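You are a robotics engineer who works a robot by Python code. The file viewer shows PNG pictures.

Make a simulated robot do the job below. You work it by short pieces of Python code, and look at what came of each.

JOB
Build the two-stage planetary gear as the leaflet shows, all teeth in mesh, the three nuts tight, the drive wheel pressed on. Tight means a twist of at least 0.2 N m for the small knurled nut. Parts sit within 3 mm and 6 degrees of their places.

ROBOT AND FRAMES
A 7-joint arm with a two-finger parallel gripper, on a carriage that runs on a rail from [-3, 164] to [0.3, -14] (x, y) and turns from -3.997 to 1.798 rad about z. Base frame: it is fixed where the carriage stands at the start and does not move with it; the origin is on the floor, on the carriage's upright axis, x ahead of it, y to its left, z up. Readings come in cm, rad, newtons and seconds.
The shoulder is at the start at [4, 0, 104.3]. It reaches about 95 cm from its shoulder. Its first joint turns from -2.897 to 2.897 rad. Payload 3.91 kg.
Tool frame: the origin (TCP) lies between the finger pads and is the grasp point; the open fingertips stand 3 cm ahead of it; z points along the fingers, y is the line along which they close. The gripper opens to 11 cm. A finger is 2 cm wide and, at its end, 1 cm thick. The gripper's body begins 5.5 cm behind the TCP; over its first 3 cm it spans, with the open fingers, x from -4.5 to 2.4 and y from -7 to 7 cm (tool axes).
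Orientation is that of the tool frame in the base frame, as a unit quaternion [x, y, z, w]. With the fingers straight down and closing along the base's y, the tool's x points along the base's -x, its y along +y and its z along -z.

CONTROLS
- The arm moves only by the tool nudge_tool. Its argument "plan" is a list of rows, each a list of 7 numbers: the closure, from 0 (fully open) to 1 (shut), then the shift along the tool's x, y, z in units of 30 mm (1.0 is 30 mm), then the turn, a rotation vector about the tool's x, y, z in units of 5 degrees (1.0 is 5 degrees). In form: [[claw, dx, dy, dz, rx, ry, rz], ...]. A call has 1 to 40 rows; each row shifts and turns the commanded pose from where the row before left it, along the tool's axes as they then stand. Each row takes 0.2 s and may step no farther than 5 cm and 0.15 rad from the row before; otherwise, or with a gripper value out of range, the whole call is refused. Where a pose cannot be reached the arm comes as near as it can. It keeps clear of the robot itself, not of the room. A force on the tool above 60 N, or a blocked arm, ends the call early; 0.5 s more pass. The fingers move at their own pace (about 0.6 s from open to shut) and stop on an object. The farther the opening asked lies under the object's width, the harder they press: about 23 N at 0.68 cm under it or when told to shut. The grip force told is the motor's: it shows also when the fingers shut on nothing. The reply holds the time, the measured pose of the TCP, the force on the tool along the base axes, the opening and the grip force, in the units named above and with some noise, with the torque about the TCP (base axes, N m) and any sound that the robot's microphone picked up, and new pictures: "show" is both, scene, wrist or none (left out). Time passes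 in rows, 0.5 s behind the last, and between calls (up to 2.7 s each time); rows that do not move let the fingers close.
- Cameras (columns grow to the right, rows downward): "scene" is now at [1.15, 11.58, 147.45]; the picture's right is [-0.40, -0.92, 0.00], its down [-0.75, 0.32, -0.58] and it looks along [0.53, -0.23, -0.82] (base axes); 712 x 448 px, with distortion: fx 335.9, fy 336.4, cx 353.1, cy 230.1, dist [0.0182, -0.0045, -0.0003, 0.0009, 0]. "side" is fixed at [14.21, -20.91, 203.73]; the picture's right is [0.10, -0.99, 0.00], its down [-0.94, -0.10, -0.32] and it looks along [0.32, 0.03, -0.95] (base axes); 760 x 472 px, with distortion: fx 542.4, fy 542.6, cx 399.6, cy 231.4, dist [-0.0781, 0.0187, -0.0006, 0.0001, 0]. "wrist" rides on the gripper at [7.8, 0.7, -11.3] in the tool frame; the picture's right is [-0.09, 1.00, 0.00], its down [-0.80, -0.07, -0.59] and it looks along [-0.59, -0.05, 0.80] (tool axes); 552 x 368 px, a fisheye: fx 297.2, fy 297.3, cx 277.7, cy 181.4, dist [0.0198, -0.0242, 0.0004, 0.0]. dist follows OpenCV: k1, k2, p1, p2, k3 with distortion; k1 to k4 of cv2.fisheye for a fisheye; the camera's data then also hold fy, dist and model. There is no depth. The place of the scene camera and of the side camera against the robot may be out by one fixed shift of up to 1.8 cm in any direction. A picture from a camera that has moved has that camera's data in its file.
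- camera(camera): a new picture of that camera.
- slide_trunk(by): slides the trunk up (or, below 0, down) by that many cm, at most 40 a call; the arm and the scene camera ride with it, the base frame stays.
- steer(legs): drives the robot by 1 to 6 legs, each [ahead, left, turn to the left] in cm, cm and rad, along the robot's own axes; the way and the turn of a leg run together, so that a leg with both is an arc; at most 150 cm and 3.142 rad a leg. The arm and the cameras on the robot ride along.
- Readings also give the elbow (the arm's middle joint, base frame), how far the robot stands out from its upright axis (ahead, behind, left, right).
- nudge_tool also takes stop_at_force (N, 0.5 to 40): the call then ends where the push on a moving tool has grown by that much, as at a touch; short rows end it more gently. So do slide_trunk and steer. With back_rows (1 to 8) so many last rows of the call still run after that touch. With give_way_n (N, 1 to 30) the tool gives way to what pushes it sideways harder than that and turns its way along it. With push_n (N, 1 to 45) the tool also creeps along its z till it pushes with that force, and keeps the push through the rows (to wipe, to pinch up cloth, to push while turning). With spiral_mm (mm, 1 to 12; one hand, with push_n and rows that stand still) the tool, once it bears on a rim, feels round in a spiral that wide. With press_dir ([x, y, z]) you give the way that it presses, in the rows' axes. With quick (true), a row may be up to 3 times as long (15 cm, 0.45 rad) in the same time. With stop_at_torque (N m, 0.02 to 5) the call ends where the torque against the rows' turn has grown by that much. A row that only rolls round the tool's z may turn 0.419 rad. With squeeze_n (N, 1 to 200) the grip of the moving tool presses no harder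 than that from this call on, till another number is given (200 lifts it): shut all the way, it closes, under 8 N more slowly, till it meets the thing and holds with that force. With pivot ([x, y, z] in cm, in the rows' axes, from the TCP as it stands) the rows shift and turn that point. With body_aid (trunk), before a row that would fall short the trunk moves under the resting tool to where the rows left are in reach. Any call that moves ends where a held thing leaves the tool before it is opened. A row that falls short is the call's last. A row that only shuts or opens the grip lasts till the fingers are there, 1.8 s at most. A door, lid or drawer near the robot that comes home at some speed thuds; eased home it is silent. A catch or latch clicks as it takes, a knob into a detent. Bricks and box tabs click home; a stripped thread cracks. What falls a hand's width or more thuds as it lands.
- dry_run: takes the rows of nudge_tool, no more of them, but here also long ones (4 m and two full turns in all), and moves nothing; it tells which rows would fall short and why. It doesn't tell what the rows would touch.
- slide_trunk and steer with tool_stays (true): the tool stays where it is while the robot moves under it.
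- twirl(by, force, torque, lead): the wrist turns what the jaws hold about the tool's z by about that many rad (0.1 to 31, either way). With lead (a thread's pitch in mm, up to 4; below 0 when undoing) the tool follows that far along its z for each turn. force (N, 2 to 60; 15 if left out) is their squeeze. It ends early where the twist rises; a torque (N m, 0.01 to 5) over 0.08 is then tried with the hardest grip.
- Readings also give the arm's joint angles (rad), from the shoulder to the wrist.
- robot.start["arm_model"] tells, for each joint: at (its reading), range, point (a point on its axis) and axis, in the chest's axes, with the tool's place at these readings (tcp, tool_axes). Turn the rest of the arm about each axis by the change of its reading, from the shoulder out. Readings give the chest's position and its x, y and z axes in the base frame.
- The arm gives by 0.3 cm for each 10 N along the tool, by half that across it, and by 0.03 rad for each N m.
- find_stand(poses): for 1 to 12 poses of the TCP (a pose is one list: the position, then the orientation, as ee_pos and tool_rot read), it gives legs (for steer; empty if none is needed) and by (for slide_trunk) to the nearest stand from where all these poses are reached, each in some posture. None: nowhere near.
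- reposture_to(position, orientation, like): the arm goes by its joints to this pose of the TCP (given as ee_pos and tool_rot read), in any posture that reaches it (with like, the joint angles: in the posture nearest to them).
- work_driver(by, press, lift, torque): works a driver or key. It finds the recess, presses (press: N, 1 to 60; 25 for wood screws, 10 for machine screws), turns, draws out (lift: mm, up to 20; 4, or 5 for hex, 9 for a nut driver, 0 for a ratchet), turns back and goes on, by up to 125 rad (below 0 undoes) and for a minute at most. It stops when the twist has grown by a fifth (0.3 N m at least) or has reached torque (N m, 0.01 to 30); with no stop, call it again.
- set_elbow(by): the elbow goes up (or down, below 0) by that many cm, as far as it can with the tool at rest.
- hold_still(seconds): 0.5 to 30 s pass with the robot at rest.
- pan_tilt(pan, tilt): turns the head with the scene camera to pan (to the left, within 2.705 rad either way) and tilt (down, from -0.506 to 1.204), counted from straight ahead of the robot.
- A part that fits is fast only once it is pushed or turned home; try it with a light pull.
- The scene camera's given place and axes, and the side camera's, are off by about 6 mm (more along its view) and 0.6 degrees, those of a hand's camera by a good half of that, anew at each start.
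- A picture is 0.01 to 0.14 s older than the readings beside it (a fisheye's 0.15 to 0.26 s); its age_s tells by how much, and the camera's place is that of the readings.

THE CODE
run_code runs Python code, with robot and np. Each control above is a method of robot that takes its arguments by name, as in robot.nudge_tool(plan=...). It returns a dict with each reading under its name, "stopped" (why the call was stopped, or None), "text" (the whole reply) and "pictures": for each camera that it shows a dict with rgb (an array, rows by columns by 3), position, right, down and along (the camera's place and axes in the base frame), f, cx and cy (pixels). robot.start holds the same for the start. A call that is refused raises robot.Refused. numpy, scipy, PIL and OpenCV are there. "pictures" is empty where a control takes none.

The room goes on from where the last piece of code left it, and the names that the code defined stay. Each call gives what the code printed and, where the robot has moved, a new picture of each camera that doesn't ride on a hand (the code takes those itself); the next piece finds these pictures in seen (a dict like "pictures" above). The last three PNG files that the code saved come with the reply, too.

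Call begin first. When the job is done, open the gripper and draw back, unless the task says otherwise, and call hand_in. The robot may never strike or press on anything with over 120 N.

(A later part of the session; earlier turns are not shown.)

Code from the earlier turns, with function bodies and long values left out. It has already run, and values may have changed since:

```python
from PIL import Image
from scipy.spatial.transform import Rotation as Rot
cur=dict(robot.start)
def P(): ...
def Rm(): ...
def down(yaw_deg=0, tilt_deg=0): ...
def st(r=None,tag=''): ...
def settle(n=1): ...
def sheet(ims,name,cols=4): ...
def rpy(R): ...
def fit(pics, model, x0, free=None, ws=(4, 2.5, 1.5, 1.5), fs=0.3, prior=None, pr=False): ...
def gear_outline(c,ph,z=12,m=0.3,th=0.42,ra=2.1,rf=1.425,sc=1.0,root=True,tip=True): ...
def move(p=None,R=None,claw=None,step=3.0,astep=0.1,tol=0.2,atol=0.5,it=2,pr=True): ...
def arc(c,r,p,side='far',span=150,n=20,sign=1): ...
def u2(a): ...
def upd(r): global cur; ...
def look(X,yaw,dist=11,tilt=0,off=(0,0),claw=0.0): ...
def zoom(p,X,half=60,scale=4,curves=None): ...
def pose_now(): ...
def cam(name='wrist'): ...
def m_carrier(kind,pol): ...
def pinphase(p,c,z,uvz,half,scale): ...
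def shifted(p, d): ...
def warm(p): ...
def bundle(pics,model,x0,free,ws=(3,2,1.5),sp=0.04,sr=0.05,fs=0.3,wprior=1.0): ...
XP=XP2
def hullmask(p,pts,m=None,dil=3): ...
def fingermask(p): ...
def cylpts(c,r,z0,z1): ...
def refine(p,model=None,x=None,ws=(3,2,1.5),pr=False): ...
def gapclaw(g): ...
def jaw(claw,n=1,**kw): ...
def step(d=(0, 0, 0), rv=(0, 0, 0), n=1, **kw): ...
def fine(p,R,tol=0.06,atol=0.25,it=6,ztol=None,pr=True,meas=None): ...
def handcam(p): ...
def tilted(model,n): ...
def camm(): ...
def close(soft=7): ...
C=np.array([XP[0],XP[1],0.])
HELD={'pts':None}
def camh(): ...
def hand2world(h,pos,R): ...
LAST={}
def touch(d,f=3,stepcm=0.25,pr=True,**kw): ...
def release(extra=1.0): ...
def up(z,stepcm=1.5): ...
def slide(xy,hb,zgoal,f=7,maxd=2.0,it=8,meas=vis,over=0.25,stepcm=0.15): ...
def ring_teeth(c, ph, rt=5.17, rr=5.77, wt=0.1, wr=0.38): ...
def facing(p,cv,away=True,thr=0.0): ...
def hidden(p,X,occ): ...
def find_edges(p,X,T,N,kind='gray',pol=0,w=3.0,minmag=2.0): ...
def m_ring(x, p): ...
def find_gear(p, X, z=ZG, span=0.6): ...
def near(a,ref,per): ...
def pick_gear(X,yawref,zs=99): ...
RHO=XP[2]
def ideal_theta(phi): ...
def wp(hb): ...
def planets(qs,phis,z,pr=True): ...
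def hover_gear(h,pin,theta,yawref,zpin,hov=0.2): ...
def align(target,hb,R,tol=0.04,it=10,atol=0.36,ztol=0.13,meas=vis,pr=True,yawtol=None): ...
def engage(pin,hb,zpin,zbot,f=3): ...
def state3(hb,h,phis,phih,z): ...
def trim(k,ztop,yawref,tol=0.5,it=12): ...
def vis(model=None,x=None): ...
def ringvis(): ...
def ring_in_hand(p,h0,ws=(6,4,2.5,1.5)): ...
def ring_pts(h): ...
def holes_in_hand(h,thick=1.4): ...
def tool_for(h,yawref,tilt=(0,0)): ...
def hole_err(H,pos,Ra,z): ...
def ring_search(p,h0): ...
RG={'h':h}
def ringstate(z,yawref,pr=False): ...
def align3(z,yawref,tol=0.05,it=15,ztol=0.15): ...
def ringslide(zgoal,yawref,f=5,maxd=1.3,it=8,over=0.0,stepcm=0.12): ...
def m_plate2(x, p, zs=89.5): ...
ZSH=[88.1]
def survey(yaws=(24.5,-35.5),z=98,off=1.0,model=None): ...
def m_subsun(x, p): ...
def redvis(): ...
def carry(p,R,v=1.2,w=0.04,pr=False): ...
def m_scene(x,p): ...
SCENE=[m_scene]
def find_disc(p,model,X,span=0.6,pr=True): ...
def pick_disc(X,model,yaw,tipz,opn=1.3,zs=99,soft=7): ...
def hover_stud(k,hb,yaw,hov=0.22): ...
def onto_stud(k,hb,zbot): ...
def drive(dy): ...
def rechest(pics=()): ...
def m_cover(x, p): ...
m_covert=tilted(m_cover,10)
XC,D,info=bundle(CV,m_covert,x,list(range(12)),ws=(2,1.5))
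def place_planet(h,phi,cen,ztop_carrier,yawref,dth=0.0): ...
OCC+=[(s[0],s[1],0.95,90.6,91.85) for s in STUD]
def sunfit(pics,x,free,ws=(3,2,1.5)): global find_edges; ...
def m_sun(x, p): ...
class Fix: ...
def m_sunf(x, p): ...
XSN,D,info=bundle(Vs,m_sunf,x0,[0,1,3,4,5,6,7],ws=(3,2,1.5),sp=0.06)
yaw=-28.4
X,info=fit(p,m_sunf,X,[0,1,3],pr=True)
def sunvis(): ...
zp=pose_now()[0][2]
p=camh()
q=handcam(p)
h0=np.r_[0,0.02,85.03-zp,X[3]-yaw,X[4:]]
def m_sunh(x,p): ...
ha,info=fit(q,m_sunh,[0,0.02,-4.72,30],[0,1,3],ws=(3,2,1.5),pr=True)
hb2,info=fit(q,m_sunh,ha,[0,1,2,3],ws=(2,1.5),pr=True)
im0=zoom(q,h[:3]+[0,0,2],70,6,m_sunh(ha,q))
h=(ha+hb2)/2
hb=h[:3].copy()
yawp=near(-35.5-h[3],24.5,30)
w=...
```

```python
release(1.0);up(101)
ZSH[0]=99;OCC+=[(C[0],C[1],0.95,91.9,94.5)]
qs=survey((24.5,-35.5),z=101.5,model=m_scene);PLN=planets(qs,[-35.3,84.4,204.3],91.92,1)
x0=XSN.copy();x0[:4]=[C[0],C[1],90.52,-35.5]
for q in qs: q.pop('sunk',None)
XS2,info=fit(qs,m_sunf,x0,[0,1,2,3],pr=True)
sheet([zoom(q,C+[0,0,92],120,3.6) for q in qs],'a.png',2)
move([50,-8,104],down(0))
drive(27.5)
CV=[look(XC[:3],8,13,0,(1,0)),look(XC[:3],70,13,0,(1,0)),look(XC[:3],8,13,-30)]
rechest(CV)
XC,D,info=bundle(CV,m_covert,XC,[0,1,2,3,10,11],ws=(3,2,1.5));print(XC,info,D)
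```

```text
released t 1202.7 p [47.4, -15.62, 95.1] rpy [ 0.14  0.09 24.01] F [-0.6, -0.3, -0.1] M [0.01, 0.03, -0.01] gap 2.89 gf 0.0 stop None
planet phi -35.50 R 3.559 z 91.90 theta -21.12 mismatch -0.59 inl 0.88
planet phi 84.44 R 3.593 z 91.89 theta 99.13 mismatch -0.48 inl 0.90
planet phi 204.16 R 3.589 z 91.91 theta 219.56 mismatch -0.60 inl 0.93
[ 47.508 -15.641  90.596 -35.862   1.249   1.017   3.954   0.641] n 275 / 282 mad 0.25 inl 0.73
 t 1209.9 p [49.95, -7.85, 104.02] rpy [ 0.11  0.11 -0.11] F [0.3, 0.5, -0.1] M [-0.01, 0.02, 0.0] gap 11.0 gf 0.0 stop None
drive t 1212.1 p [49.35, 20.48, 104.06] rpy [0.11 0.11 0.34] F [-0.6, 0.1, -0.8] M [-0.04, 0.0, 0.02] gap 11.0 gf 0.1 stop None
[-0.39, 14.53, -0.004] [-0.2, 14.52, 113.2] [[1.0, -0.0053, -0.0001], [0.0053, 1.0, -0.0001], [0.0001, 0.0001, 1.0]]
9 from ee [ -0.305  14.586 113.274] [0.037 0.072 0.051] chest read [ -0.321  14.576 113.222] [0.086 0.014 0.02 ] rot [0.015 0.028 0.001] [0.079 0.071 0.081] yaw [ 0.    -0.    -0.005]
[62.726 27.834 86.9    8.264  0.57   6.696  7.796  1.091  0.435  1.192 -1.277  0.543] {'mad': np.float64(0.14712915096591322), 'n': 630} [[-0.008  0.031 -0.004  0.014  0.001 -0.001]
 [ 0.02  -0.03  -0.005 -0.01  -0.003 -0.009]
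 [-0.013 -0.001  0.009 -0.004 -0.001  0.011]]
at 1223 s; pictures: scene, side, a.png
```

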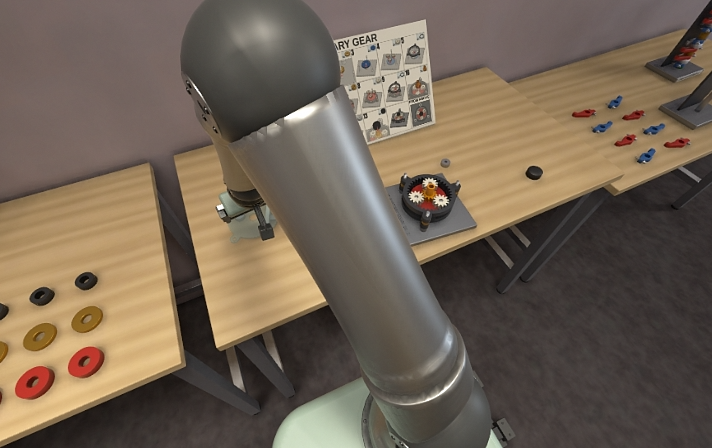

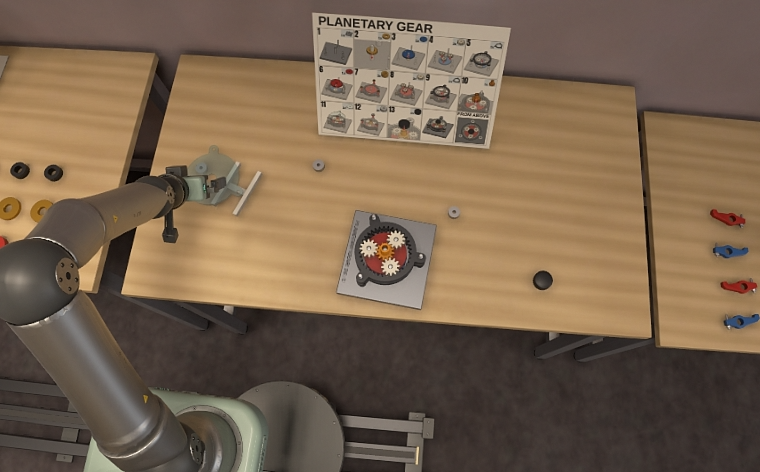

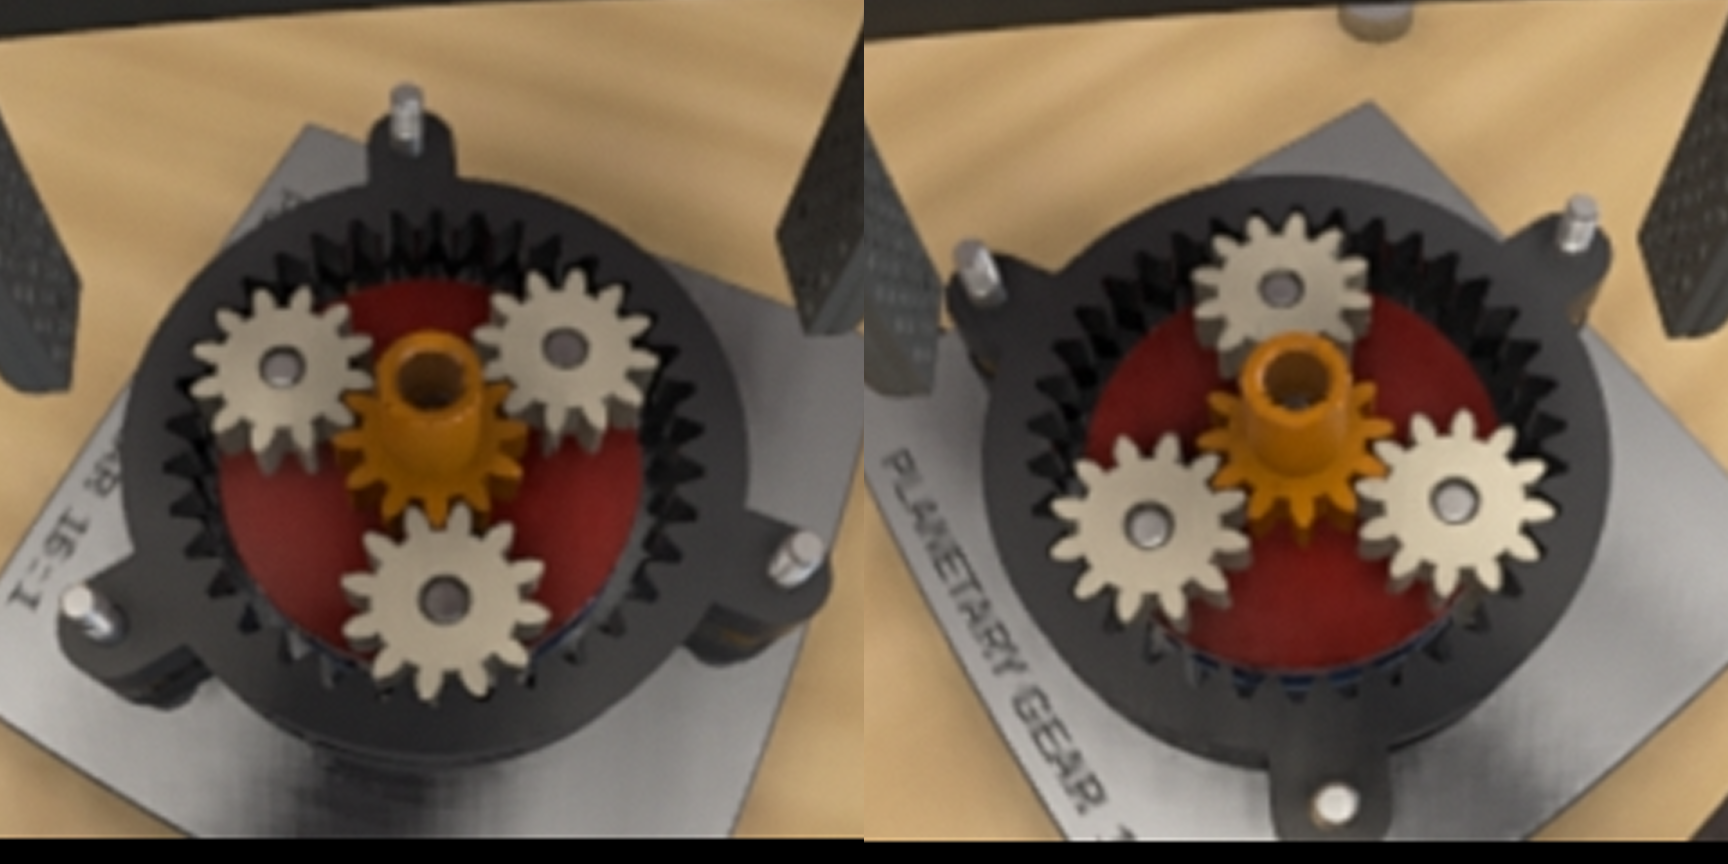

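```python
X=XC.copy();Rc=Rot.from_rotvec(np.radians([X[10],X[11],0]));Rgp=Rc*down(X[3])
tip=X[:3]+Rc.apply(7.77*u2(X[3])+[0,0,-0.77]);print(tip)
move([tip[0]-3,tip[1],97],Rgp,claw=gapclaw(3.6),pr=False)
r=upd(robot.set_elbow(by=8));print(r['elbow'],r['joint angles'])
move([tip[0],tip[1],91.2],Rgp)
def covvis():
    p=camh();q=refine(p,m_covert,X,ws=(3,1.5));LAST['q']=q;return q['tp'],q['tR']
tipb=np.array([0,0.02,-2.97])
e,er=align(tip+[0,0,1.3],tipb,Rgp,tol=0.07,meas=covvis,it=4)
r=touch([0,0,-1.3],2,0.15)
e,er=align(tip,tipb,Rgp,tol=0.05,meas=covvis,it=6,ztol=0.09)
q=LAST['q'];print(q['d']);sheet([zoom(q,tip-[2,0,0],190,3,m_covert(X,q))],'a.png',1)
```

```text
[70.408 28.933 86.032]
[35.27, 22.76, 132.58] [-0.267, 0.934, -0.065, 1.18, 0.044, 1.042, 0.051]
 t 1228.0 p [70.47, 28.78, 91.09] rpy [-1.32  0.78  8.02] F [-0.6, 0.4, 0.6] M [0.03, -0.04, -0.03] gap 3.59 gf 0.0 stop None
 al 0 [-0.018  0.168 -0.899] [ 0.115 -0.084  0.126] [-0.6, 0.4, 0.6]
 al 1 [ 0.061 -0.049  0.026] [ 0.101 -0.074  0.107] [-0.5, 0.3, -0.3]
 al 2 [ 0.051 -0.043  0.14 ] [ 0.126 -0.106  0.113] [-0.6, -0.3, 0.6]
 al 3 [ 0.055 -0.041  0.133] [ 0.126 -0.106  0.116] [-0.8, 0.2, -0.5]
 al 4 [ 0.057 -0.041  0.026] [ 0.1   -0.071  0.116] [0.2, -0.2, 0.3]
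touch [70.41 29.09 88.93] F [0.9, 0.6, 0.6] M [0.04, 0.02, -0.02] gap 3.59 |  | []
 al 0 [ 0.035 -0.095  0.018] [ 0.159 -0.008  0.098] [0.9, 0.6, 0.6]
 al 1 [ 0.077 -0.039  0.076] [0.159 0.003 0.098] [0.4, -0.3, 0.0]
 al 2 [ 0.077 -0.043  0.079] [0.161 0.001 0.089] [-0.2, 0.4, 0.4]
 al 3 [-0.028  0.012 -0.018] [ 0.165 -0.099  0.144] [-0.3, -0.5, 0.5]
[ 0.013 -0.044  0.013 -0.006 -0.     0.017]
at 1235 s; pictures: scene, side, a.png
```

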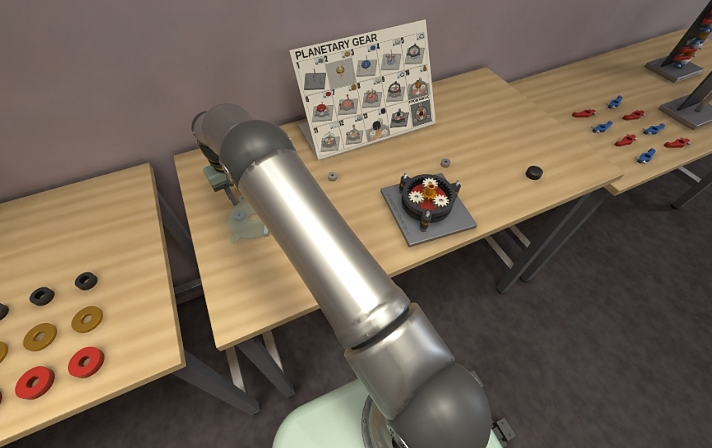

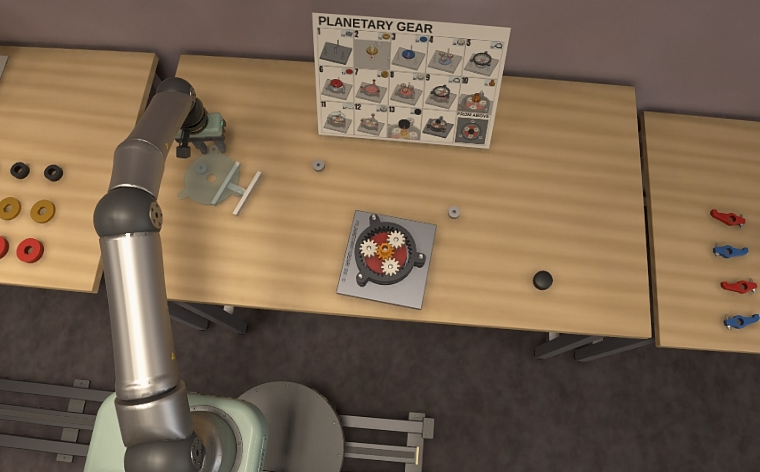

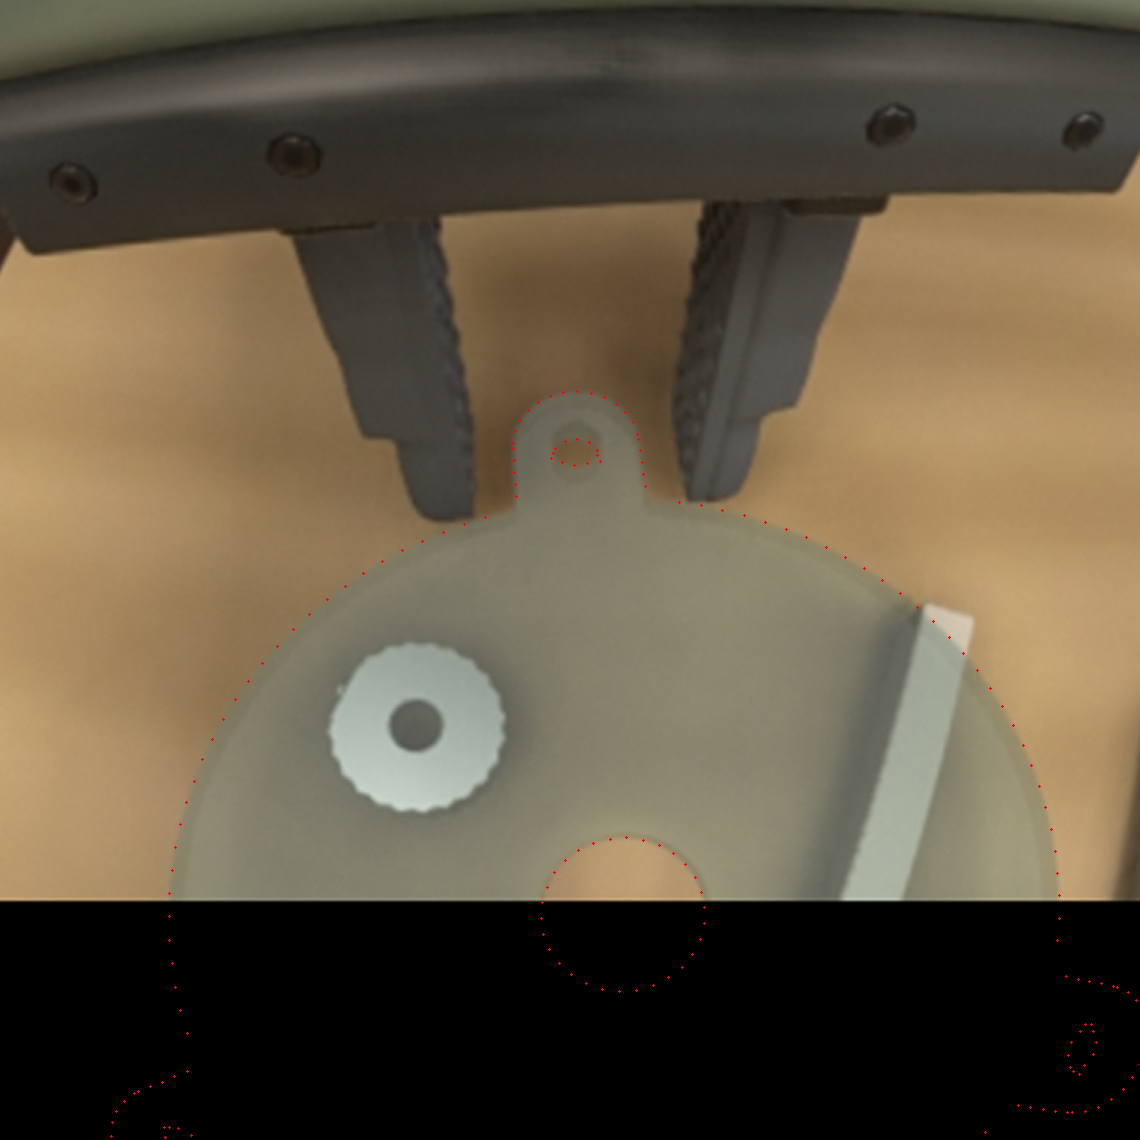

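```python
import inspect
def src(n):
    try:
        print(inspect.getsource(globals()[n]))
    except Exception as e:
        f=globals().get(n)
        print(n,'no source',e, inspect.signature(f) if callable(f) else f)
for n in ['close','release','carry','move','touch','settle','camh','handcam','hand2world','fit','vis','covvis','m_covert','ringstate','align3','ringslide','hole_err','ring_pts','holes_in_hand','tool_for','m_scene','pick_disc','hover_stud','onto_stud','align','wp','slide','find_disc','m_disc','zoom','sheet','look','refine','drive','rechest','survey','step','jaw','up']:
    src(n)
print(RG)
print(HELD.keys())
st()
```

```text
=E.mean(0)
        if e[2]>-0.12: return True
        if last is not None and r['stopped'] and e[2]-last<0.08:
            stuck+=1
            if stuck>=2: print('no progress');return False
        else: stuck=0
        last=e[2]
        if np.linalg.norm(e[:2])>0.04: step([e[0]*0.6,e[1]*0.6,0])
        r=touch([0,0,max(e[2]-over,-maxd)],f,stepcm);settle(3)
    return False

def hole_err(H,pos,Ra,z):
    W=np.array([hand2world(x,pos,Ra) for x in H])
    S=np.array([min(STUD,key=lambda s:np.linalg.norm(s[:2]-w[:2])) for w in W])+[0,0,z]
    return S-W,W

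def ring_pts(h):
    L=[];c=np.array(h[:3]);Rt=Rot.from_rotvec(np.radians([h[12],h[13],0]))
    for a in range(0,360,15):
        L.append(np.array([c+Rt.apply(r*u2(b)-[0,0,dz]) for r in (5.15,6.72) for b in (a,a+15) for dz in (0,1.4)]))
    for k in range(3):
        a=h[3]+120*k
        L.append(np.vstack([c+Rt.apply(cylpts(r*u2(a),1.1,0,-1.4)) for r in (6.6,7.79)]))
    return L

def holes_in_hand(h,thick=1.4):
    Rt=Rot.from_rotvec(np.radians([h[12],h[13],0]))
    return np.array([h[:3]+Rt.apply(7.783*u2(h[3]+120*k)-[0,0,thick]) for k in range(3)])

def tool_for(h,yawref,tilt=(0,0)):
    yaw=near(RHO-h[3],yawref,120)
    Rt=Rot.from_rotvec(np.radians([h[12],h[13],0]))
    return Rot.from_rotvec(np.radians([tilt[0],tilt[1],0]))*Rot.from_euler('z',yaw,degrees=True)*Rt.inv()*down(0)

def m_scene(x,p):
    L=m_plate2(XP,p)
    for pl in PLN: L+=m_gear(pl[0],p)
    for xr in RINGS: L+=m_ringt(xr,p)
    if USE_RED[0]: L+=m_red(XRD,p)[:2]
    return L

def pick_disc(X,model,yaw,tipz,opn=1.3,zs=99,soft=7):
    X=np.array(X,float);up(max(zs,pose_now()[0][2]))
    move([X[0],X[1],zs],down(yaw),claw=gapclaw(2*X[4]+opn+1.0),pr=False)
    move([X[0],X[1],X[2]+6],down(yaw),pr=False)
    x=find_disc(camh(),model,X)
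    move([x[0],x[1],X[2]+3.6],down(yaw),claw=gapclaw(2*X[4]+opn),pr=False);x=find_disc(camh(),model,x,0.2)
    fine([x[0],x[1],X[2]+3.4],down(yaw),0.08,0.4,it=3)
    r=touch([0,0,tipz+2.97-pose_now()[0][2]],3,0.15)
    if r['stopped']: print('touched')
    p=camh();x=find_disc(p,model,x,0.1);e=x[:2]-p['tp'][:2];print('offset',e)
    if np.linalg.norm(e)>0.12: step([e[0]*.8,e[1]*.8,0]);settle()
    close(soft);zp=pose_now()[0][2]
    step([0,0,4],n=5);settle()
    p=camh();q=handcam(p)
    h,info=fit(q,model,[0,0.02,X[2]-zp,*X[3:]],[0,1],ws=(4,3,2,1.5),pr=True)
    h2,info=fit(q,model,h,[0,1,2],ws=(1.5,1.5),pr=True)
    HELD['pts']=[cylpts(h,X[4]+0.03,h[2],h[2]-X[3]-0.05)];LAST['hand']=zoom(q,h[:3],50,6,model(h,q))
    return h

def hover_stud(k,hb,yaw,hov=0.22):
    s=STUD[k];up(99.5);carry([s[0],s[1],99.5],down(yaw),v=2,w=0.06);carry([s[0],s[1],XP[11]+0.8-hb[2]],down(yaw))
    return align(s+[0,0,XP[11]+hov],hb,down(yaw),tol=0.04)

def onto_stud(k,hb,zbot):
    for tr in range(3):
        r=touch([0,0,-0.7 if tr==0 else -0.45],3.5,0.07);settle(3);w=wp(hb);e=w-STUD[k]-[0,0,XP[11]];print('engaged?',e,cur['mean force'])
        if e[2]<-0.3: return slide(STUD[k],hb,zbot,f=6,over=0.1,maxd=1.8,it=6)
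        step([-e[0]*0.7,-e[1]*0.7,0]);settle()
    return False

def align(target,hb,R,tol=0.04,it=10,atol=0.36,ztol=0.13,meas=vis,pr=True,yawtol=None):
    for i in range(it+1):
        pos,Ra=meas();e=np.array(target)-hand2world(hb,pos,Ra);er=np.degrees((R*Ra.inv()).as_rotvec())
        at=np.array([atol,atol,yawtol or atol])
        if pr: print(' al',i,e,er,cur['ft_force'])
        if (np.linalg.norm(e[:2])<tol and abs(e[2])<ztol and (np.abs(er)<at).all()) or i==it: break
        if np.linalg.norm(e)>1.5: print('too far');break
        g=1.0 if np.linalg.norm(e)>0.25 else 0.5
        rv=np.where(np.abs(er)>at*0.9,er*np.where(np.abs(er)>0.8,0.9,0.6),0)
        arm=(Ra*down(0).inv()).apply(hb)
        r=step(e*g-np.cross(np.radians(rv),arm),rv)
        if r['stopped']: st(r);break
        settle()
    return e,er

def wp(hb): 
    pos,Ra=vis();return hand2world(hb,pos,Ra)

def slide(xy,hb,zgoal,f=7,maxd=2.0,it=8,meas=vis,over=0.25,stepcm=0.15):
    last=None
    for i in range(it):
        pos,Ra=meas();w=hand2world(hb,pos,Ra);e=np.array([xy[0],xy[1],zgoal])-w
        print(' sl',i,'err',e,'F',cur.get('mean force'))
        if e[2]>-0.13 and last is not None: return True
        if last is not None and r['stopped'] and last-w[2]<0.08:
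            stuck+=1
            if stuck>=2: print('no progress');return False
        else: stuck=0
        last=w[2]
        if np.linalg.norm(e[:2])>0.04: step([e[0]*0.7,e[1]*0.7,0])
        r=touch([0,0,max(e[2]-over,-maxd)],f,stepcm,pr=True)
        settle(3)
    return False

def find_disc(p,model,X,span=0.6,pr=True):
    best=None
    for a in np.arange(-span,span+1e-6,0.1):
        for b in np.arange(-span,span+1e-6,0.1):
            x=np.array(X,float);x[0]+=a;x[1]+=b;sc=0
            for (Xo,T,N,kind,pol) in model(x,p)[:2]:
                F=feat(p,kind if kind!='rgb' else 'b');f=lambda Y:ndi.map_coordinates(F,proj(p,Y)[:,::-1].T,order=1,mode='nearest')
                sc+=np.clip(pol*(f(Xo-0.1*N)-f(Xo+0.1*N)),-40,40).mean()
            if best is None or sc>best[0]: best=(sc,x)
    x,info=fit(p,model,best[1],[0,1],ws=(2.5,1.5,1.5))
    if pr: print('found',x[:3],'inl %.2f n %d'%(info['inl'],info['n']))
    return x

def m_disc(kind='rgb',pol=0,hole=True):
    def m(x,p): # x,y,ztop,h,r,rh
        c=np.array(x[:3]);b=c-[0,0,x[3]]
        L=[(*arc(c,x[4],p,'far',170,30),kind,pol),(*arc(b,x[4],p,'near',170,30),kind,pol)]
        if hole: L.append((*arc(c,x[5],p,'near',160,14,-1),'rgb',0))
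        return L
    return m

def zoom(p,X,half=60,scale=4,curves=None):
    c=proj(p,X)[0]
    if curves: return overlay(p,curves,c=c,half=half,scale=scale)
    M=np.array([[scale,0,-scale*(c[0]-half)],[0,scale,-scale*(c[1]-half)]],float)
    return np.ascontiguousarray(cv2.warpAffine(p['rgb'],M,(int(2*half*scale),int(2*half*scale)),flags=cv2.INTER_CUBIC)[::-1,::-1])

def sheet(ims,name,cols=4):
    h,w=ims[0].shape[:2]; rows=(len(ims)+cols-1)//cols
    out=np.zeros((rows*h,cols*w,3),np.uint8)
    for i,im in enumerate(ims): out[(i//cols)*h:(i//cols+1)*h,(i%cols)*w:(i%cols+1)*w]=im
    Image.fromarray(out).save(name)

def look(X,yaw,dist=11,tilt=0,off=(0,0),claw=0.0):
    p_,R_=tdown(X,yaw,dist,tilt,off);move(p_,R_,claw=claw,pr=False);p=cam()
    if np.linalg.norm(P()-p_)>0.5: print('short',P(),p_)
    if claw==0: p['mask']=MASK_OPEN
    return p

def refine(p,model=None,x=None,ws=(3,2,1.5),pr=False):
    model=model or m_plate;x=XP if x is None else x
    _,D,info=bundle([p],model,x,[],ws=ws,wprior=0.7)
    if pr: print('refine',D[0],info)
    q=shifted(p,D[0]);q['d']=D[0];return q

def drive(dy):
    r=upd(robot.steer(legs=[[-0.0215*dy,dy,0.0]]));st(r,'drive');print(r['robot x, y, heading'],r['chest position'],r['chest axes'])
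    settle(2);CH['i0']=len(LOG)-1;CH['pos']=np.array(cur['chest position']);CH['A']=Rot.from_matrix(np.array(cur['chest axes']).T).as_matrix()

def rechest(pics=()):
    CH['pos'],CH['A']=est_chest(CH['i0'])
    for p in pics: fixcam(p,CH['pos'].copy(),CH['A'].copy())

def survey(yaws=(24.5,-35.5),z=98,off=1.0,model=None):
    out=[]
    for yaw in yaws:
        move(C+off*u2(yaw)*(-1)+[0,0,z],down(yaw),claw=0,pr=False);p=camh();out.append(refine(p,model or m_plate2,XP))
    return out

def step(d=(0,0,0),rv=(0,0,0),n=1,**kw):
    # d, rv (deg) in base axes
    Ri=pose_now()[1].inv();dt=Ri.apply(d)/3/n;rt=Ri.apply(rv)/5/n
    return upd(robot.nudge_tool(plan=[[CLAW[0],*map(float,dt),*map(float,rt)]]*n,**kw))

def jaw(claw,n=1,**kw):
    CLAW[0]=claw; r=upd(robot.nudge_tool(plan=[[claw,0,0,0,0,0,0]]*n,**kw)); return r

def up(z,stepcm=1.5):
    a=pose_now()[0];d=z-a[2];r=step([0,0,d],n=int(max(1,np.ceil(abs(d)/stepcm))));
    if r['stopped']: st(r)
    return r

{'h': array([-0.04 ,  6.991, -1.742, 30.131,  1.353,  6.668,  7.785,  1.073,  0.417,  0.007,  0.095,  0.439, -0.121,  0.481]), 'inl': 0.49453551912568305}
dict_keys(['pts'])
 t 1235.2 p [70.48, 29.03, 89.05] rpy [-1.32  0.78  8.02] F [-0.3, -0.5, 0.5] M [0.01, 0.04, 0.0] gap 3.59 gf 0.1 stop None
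at 1235 s; pictures: none, as the robot has not moved
```

```python
pos0,R0=covvis();q=LAST['q']
print(pos0,rpy(R0) if 'rpy' in globals() else None)
Rh=R0*down(0).inv()
print('cover centre in hand',Rh.inv().apply(X[:3]-pos0))
lug=X[:3]+Rot.from_rotvec(np.radians([X[10],X[11],0])).apply(X[6]*u2(X[3]))
print('lug in hand',Rh.inv().apply(lug-pos0))
Image.fromarray(zoom(q,X[:3]+3*u2(X[3]),170,3,m_covert(X,q))).save('a.png')
Image.fromarray(q['rgb'][::-1,::-1]).resize((1104,736)).save('b.png')
```

```text
[70.475 28.979 89.024] [-1.337  0.843  8.114]
cover centre in hand [-7.801  0.013 -2.239]
lug in hand [-0.005  0.032 -2.222]
at 1235 s; pictures: a.png, b.png
```

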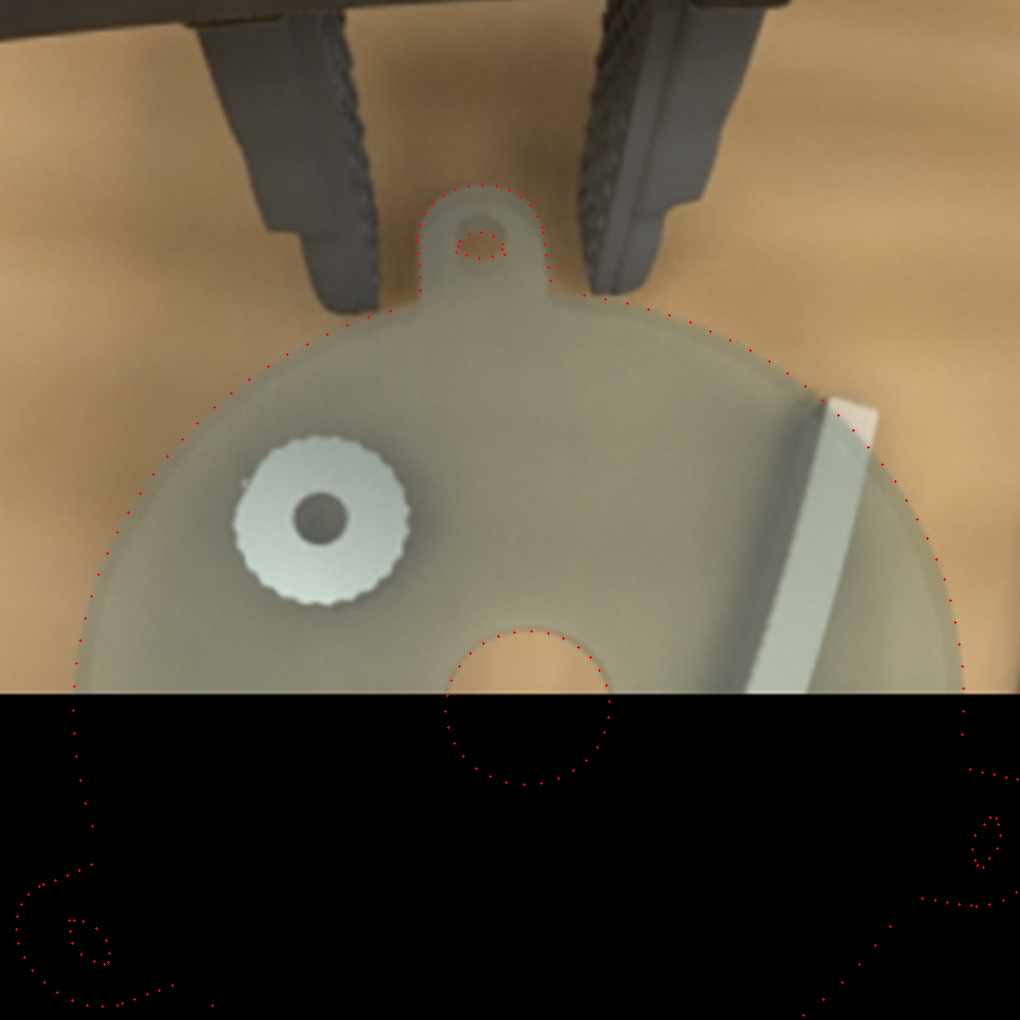

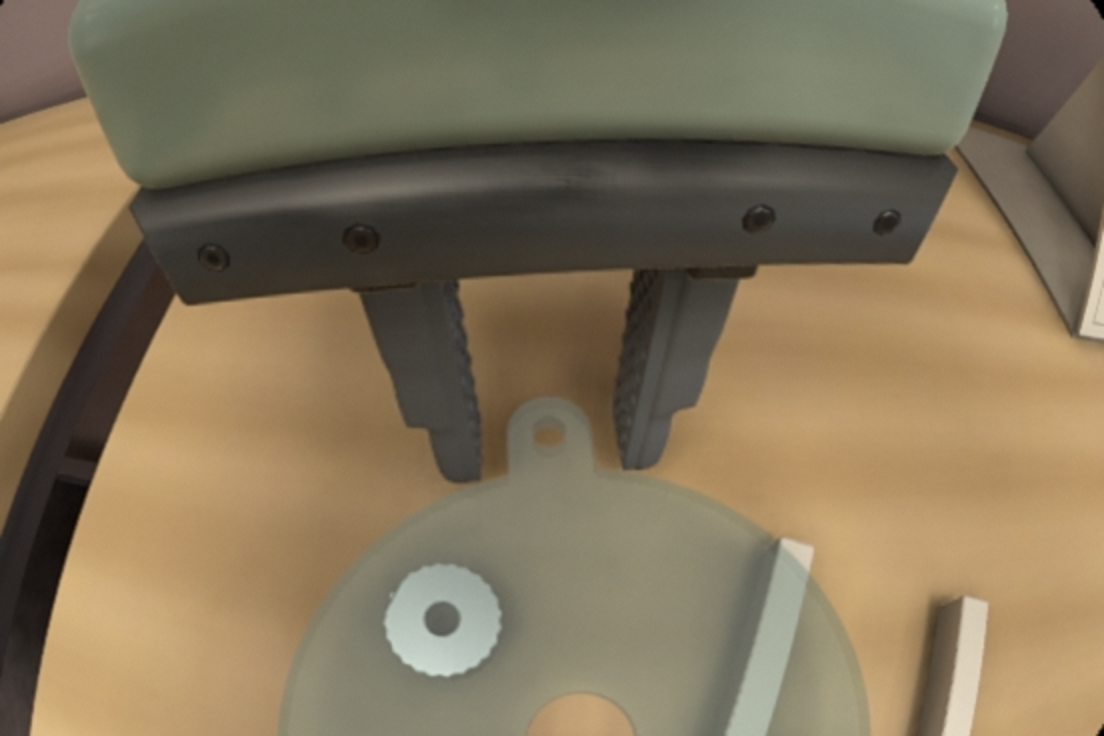

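```python
close(7)
def covhand(h,free=(0,1,2,3,10,11),pr=True,ws=(4,3,1.5,1.5)):
    p=camh();q=handcam(p);q['mask']=p['fmask']
    h,info=fit(q,m_covert,h,list(free),ws=ws,pr=pr);LAST['hq']=q
    return h,info
h0=np.array(X,float);h0[:3]=Rh.inv().apply(X[:3]-pos0);h0[3]=0.1;h0[10:12]=0
hA,_=covhand(h0)
settle(3);print(cur['mean force'],cur['moment'])
r=carry(P()+[0,0,1.0],Rm(),v=0.15);settle(3);st();print(cur['mean force'],cur['moment'])
hB,_=covhand(hA)
q=LAST['hq'];Image.fromarray(zoom(q,hB[:3]+3*u2(hB[3]),170,3,m_covert(hB,q))).save('a.png')
```

```text
closed t 1237.8 p [70.48, 29.04, 89.04] rpy [-1.32  0.78  8.02] F [0.6, -0.3, 0.6] M [0.0, -0.05, 0.02] gap 2.21 gf 22.2 stop None
[-7.783  0.024 -2.239  0.034  0.57   6.696  7.796  1.091  0.435  1.192 -0.206 -0.216] n 77 / 228 mad 0.16 inl 0.32
[-0.12, -0.07, -0.01] [-0.02, 0.04, 0.01]
 t 1241.0 p [70.58, 28.99, 89.98] rpy [-1.33  0.67  8.14] F [0.5, -0.2, -0.1] M [-0.01, -0.06, 0.05] gap 2.2 gf 22.9 stop None
[0.3, -0.22, -0.94] [-0.01, -0.06, 0.05]
[-7.784  0.011 -2.229  0.136  0.57   6.696  7.796  1.091  0.435  1.192  0.093 -0.055] n 77 / 228 mad 0.12 inl 0.31
at 1241 s; pictures: scene, side, a.png
```

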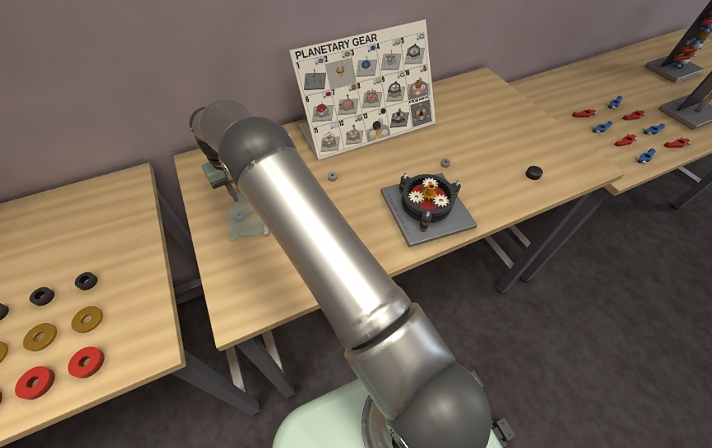

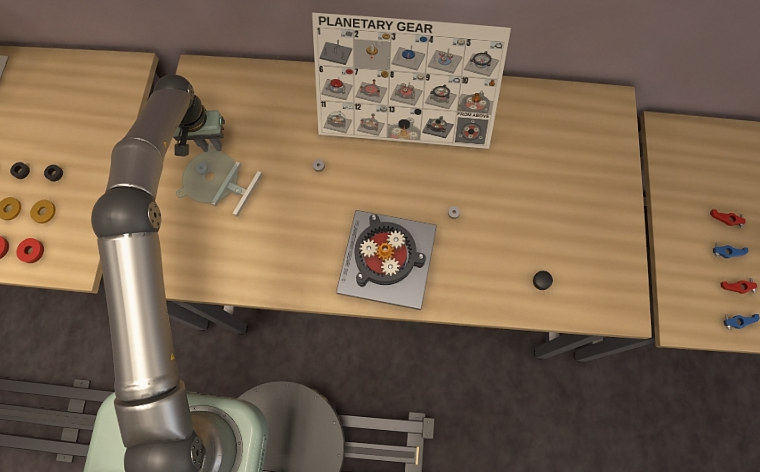

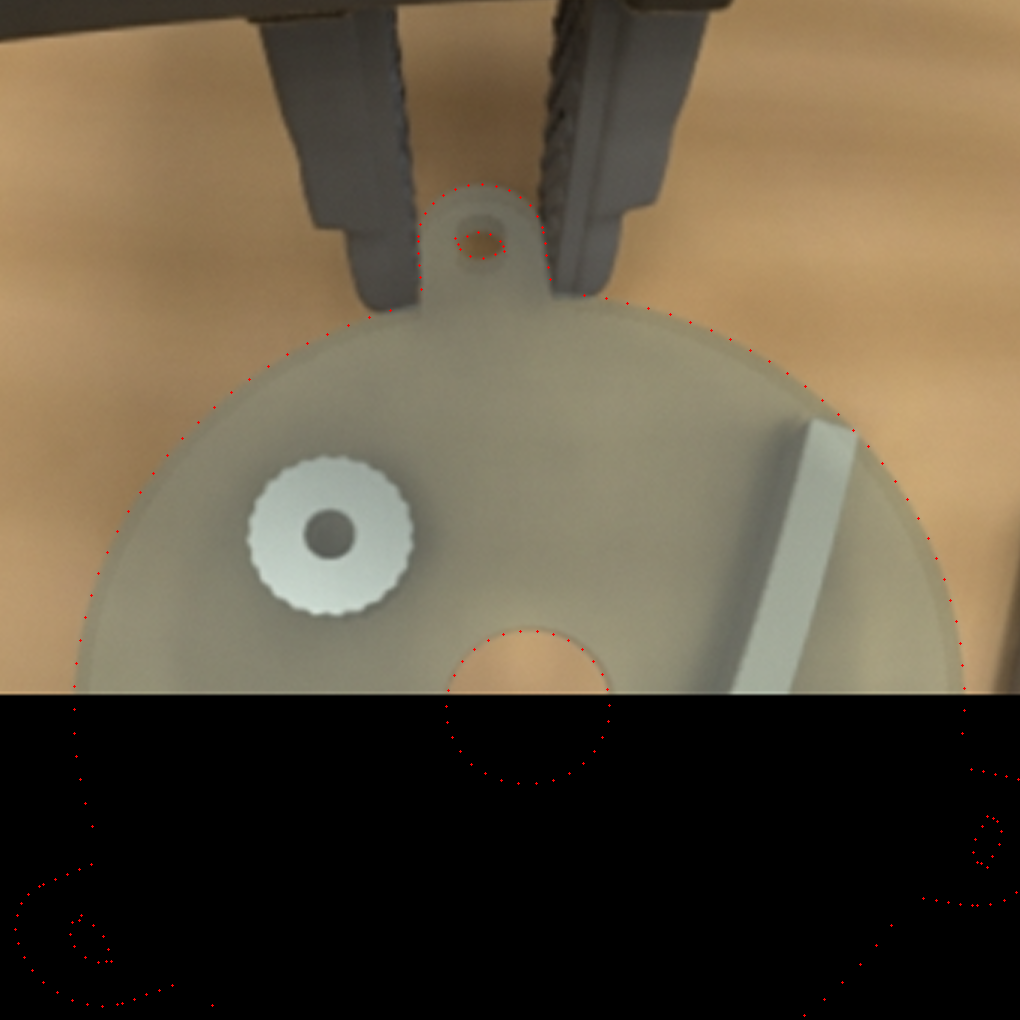

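```python
def cov_pts(h):
    L=[];c=np.array(h[:3]);Rt=Rot.from_rotvec(np.radians([h[10],h[11],0]))
    for a in range(0,360,15):
        L.append(np.array([c+Rt.apply(r*u2(b)-[0,0,dz]) for r in (6.6,6.75) for b in (a,a+15) for dz in (0,0.6)]))
        L.append(np.array([c+Rt.apply(r*u2(b)-[0,0,dz]) for r in (1.17,1.25) for b in (a,a+15) for dz in (0,0.6)]))
    for k in range(3):
        a=h[3]+120*k
        L.append(np.vstack([c+Rt.apply(cylpts(r*u2(a),1.1,0,-0.6)) for r in (6.6,7.79)]))
    return L
def cov_holes(h):
    Rt=Rot.from_rotvec(np.radians([h[10],h[11],0]))
    return np.array([h[:3]+Rt.apply(7.783*u2(h[3]+120*k)-[0,0,0.58]) for k in range(3)])
def cov_tool(h,yawref,tilt=(0,0)):
    yaw=near(RHO-h[3],yawref,120)
    Rt=Rot.from_rotvec(np.radians([h[10],h[11],0]))
    return Rot.from_rotvec(np.radians([tilt[0],tilt[1],0]))*Rot.from_euler('z',yaw,degrees=True)*Rt.inv()*down(0)
carry([70.5,29,94],down(8.2),v=0.35)
hC,_=covhand(hB)
carry([68,22,100.3],down(12),v=0.5,w=0.02)
hC,_=covhand(hC)
carry([58,9,100.3],down(24.5),v=0.5,w=0.015)
HS=[]
for i in range(3):
    hD,_=covhand(hC,ws=(3,1.5,1.5));HS.append(hD)
st()
q=LAST['hq'];Image.fromarray(zoom(q,hD[:3]+3*u2(hD[3]),170,3,m_covert(hD,q))).save('a.png')
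```

```text
[-7.778  0.009 -2.231  0.11   0.57   6.696  7.796  1.091  0.435  1.192  0.109  0.01 ] n 76 / 228 mad 0.13 inl 0.32
[-7.787  0.016 -2.241  0.023  0.57   6.696  7.796  1.091  0.435  1.192  0.042 -0.213] n 76 / 228 mad 0.12 inl 0.32
[-7.783  0.009 -2.247  0.032  0.57   6.696  7.796  1.091  0.435  1.192  0.068 -0.11 ] n 77 / 228 mad 0.09 inl 0.33
[-7.786  0.017 -2.243  0.07   0.57   6.696  7.796  1.091  0.435  1.192 -0.041 -0.156] n 77 / 228 mad 0.14 inl 0.33
[-7.787  0.009 -2.245  0.126  0.57   6.696  7.796  1.091  0.435  1.192  0.114 -0.145] n 78 / 228 mad 0.15 inl 0.33
 t 1256.3 p [58.05, 9.06, 100.29] rpy [ 0.02  0.11 24.35] F [0.3, 0.2, -1.7] M [0.03, -0.07, 0.0] gap 2.2 gf 22.2 stop None
at 1256 s; pictures: scene, side, a.png
```

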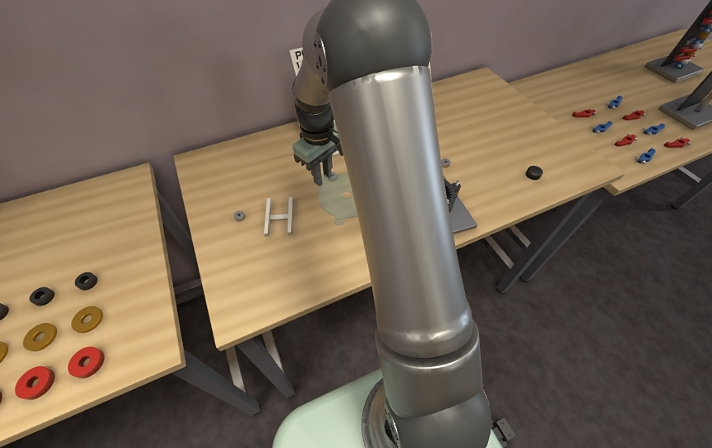

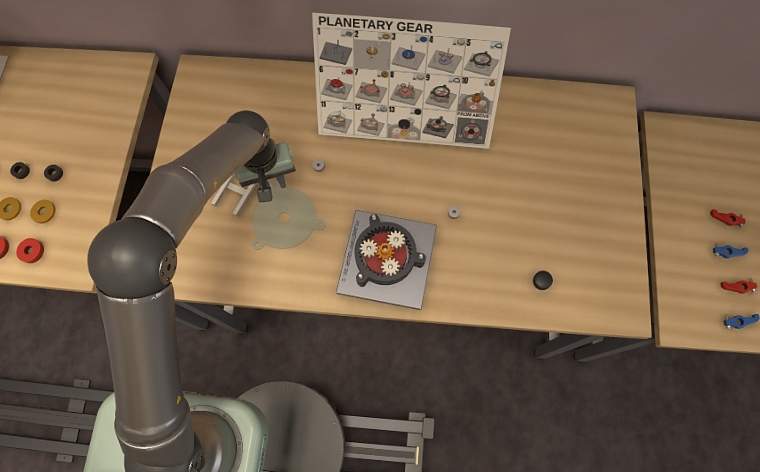

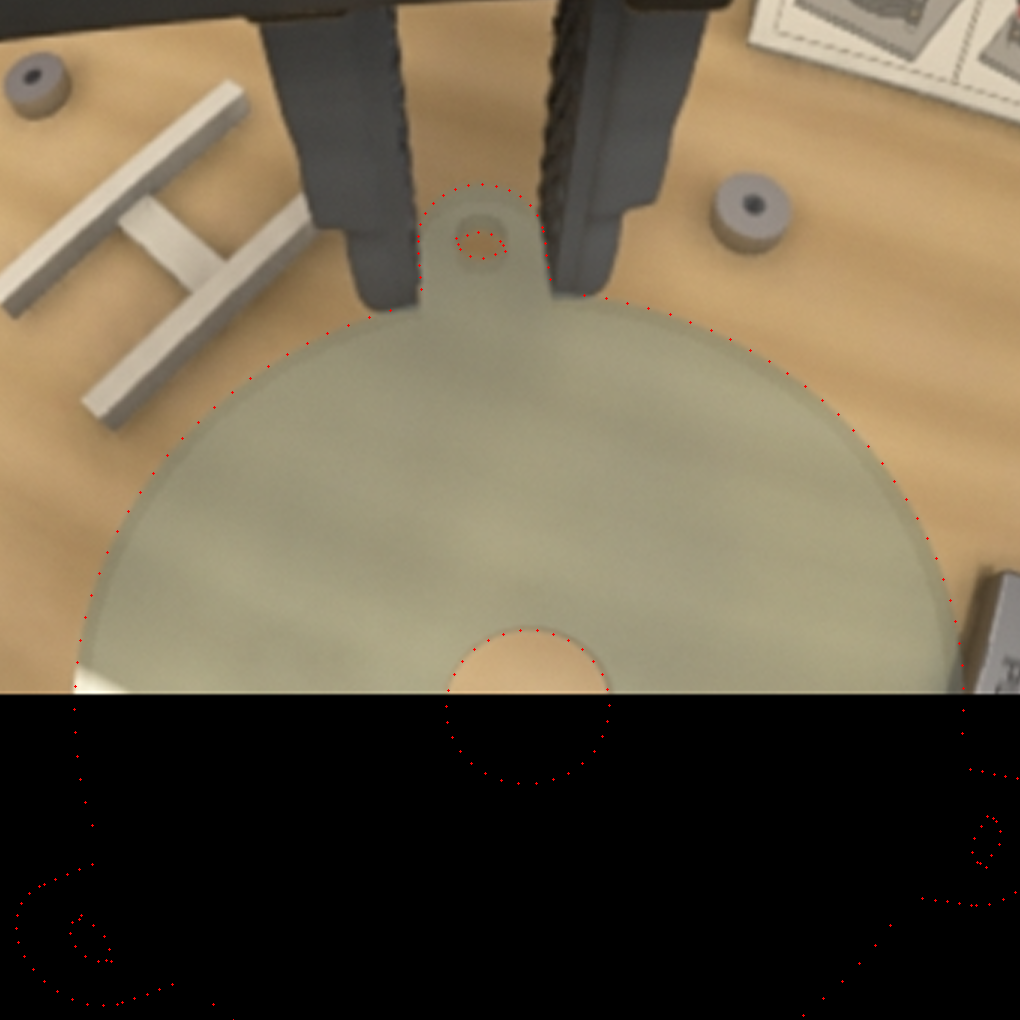

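```python
hCOV=np.mean(HS,0);HELD['pts']=cov_pts(hCOV)
Rg=cov_tool(hCOV,24.5);Hh=cov_holes(hCOV);print(rpy(Rg),Hh)
def tcp_for(z): return C+[0,0,z]-(Rg*down(0).inv()).apply(Hh.mean(0))
print(C,tcp_for(95.5))
t=tcp_for(95.5)
carry([t[0],t[1],100.3],Rg,v=0.6,w=0.015)
carry(t,Rg,v=0.3)
def covstate(z,pr=True):
    p=camh();qq=refine(p,SCENE[0],XP,ws=(3,1.5));LAST['p']=p;LAST['q']=qq
    pos,Ra=qq['tp'],qq['tR'];E,W=hole_err(Hh,pos,Ra,z);er=np.degrees((Rg*Ra.inv()).as_rotvec())
    if pr: print(' cov: d',qq['d'],'| centre',E.mean(0),'rot',er,'max %.3f'%np.linalg.norm(E[:,:2],axis=1).max(),cur.get('mean force') or cur['ft_force'],cur['moment'])
    return E,er,Ra
for i in range(2): covstate(95.5)
q=LAST['q'];hq=handcam(LAST['p'])
Image.fromarray(zoom(q,C+3*u2(24.5)+[0,0,93],180,3,m_scene(XP,q))).save('a.png')
Image.fromarray(zoom(hq,hCOV[:3]+3*u2(hCOV[3]),170,3,m_covert(hCOV,hq))).save('b.png')
```

```text
[-0.047  0.137 24.418] [[ -0.001   0.023  -2.806]
 [-11.684   6.747  -2.829]
 [-11.666  -6.733  -2.84 ]]
[ 47.536 -15.648   0.   ] [ 54.634 -12.436  98.306]
 cov: d [ 0.064 -0.013  0.011  0.002  0.005 -0.006] | centre [-0.056  0.022 -0.036] rot [ 0.334 -0.022 -0.33 ] max 0.105 [-0.65, 0.1, -0.89] [0.04, -0.05, 0.04]
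 cov: d [ 0.066 -0.014  0.009  0.009  0.003 -0.01 ] | centre [-0.059  0.023 -0.033] rot [ 0.328 -0.02  -0.327] max 0.107 [-0.65, 0.1, -0.89] [0.04, -0.05, 0.04]
at 1266 s; pictures: scene, side, a.png, b.png
```

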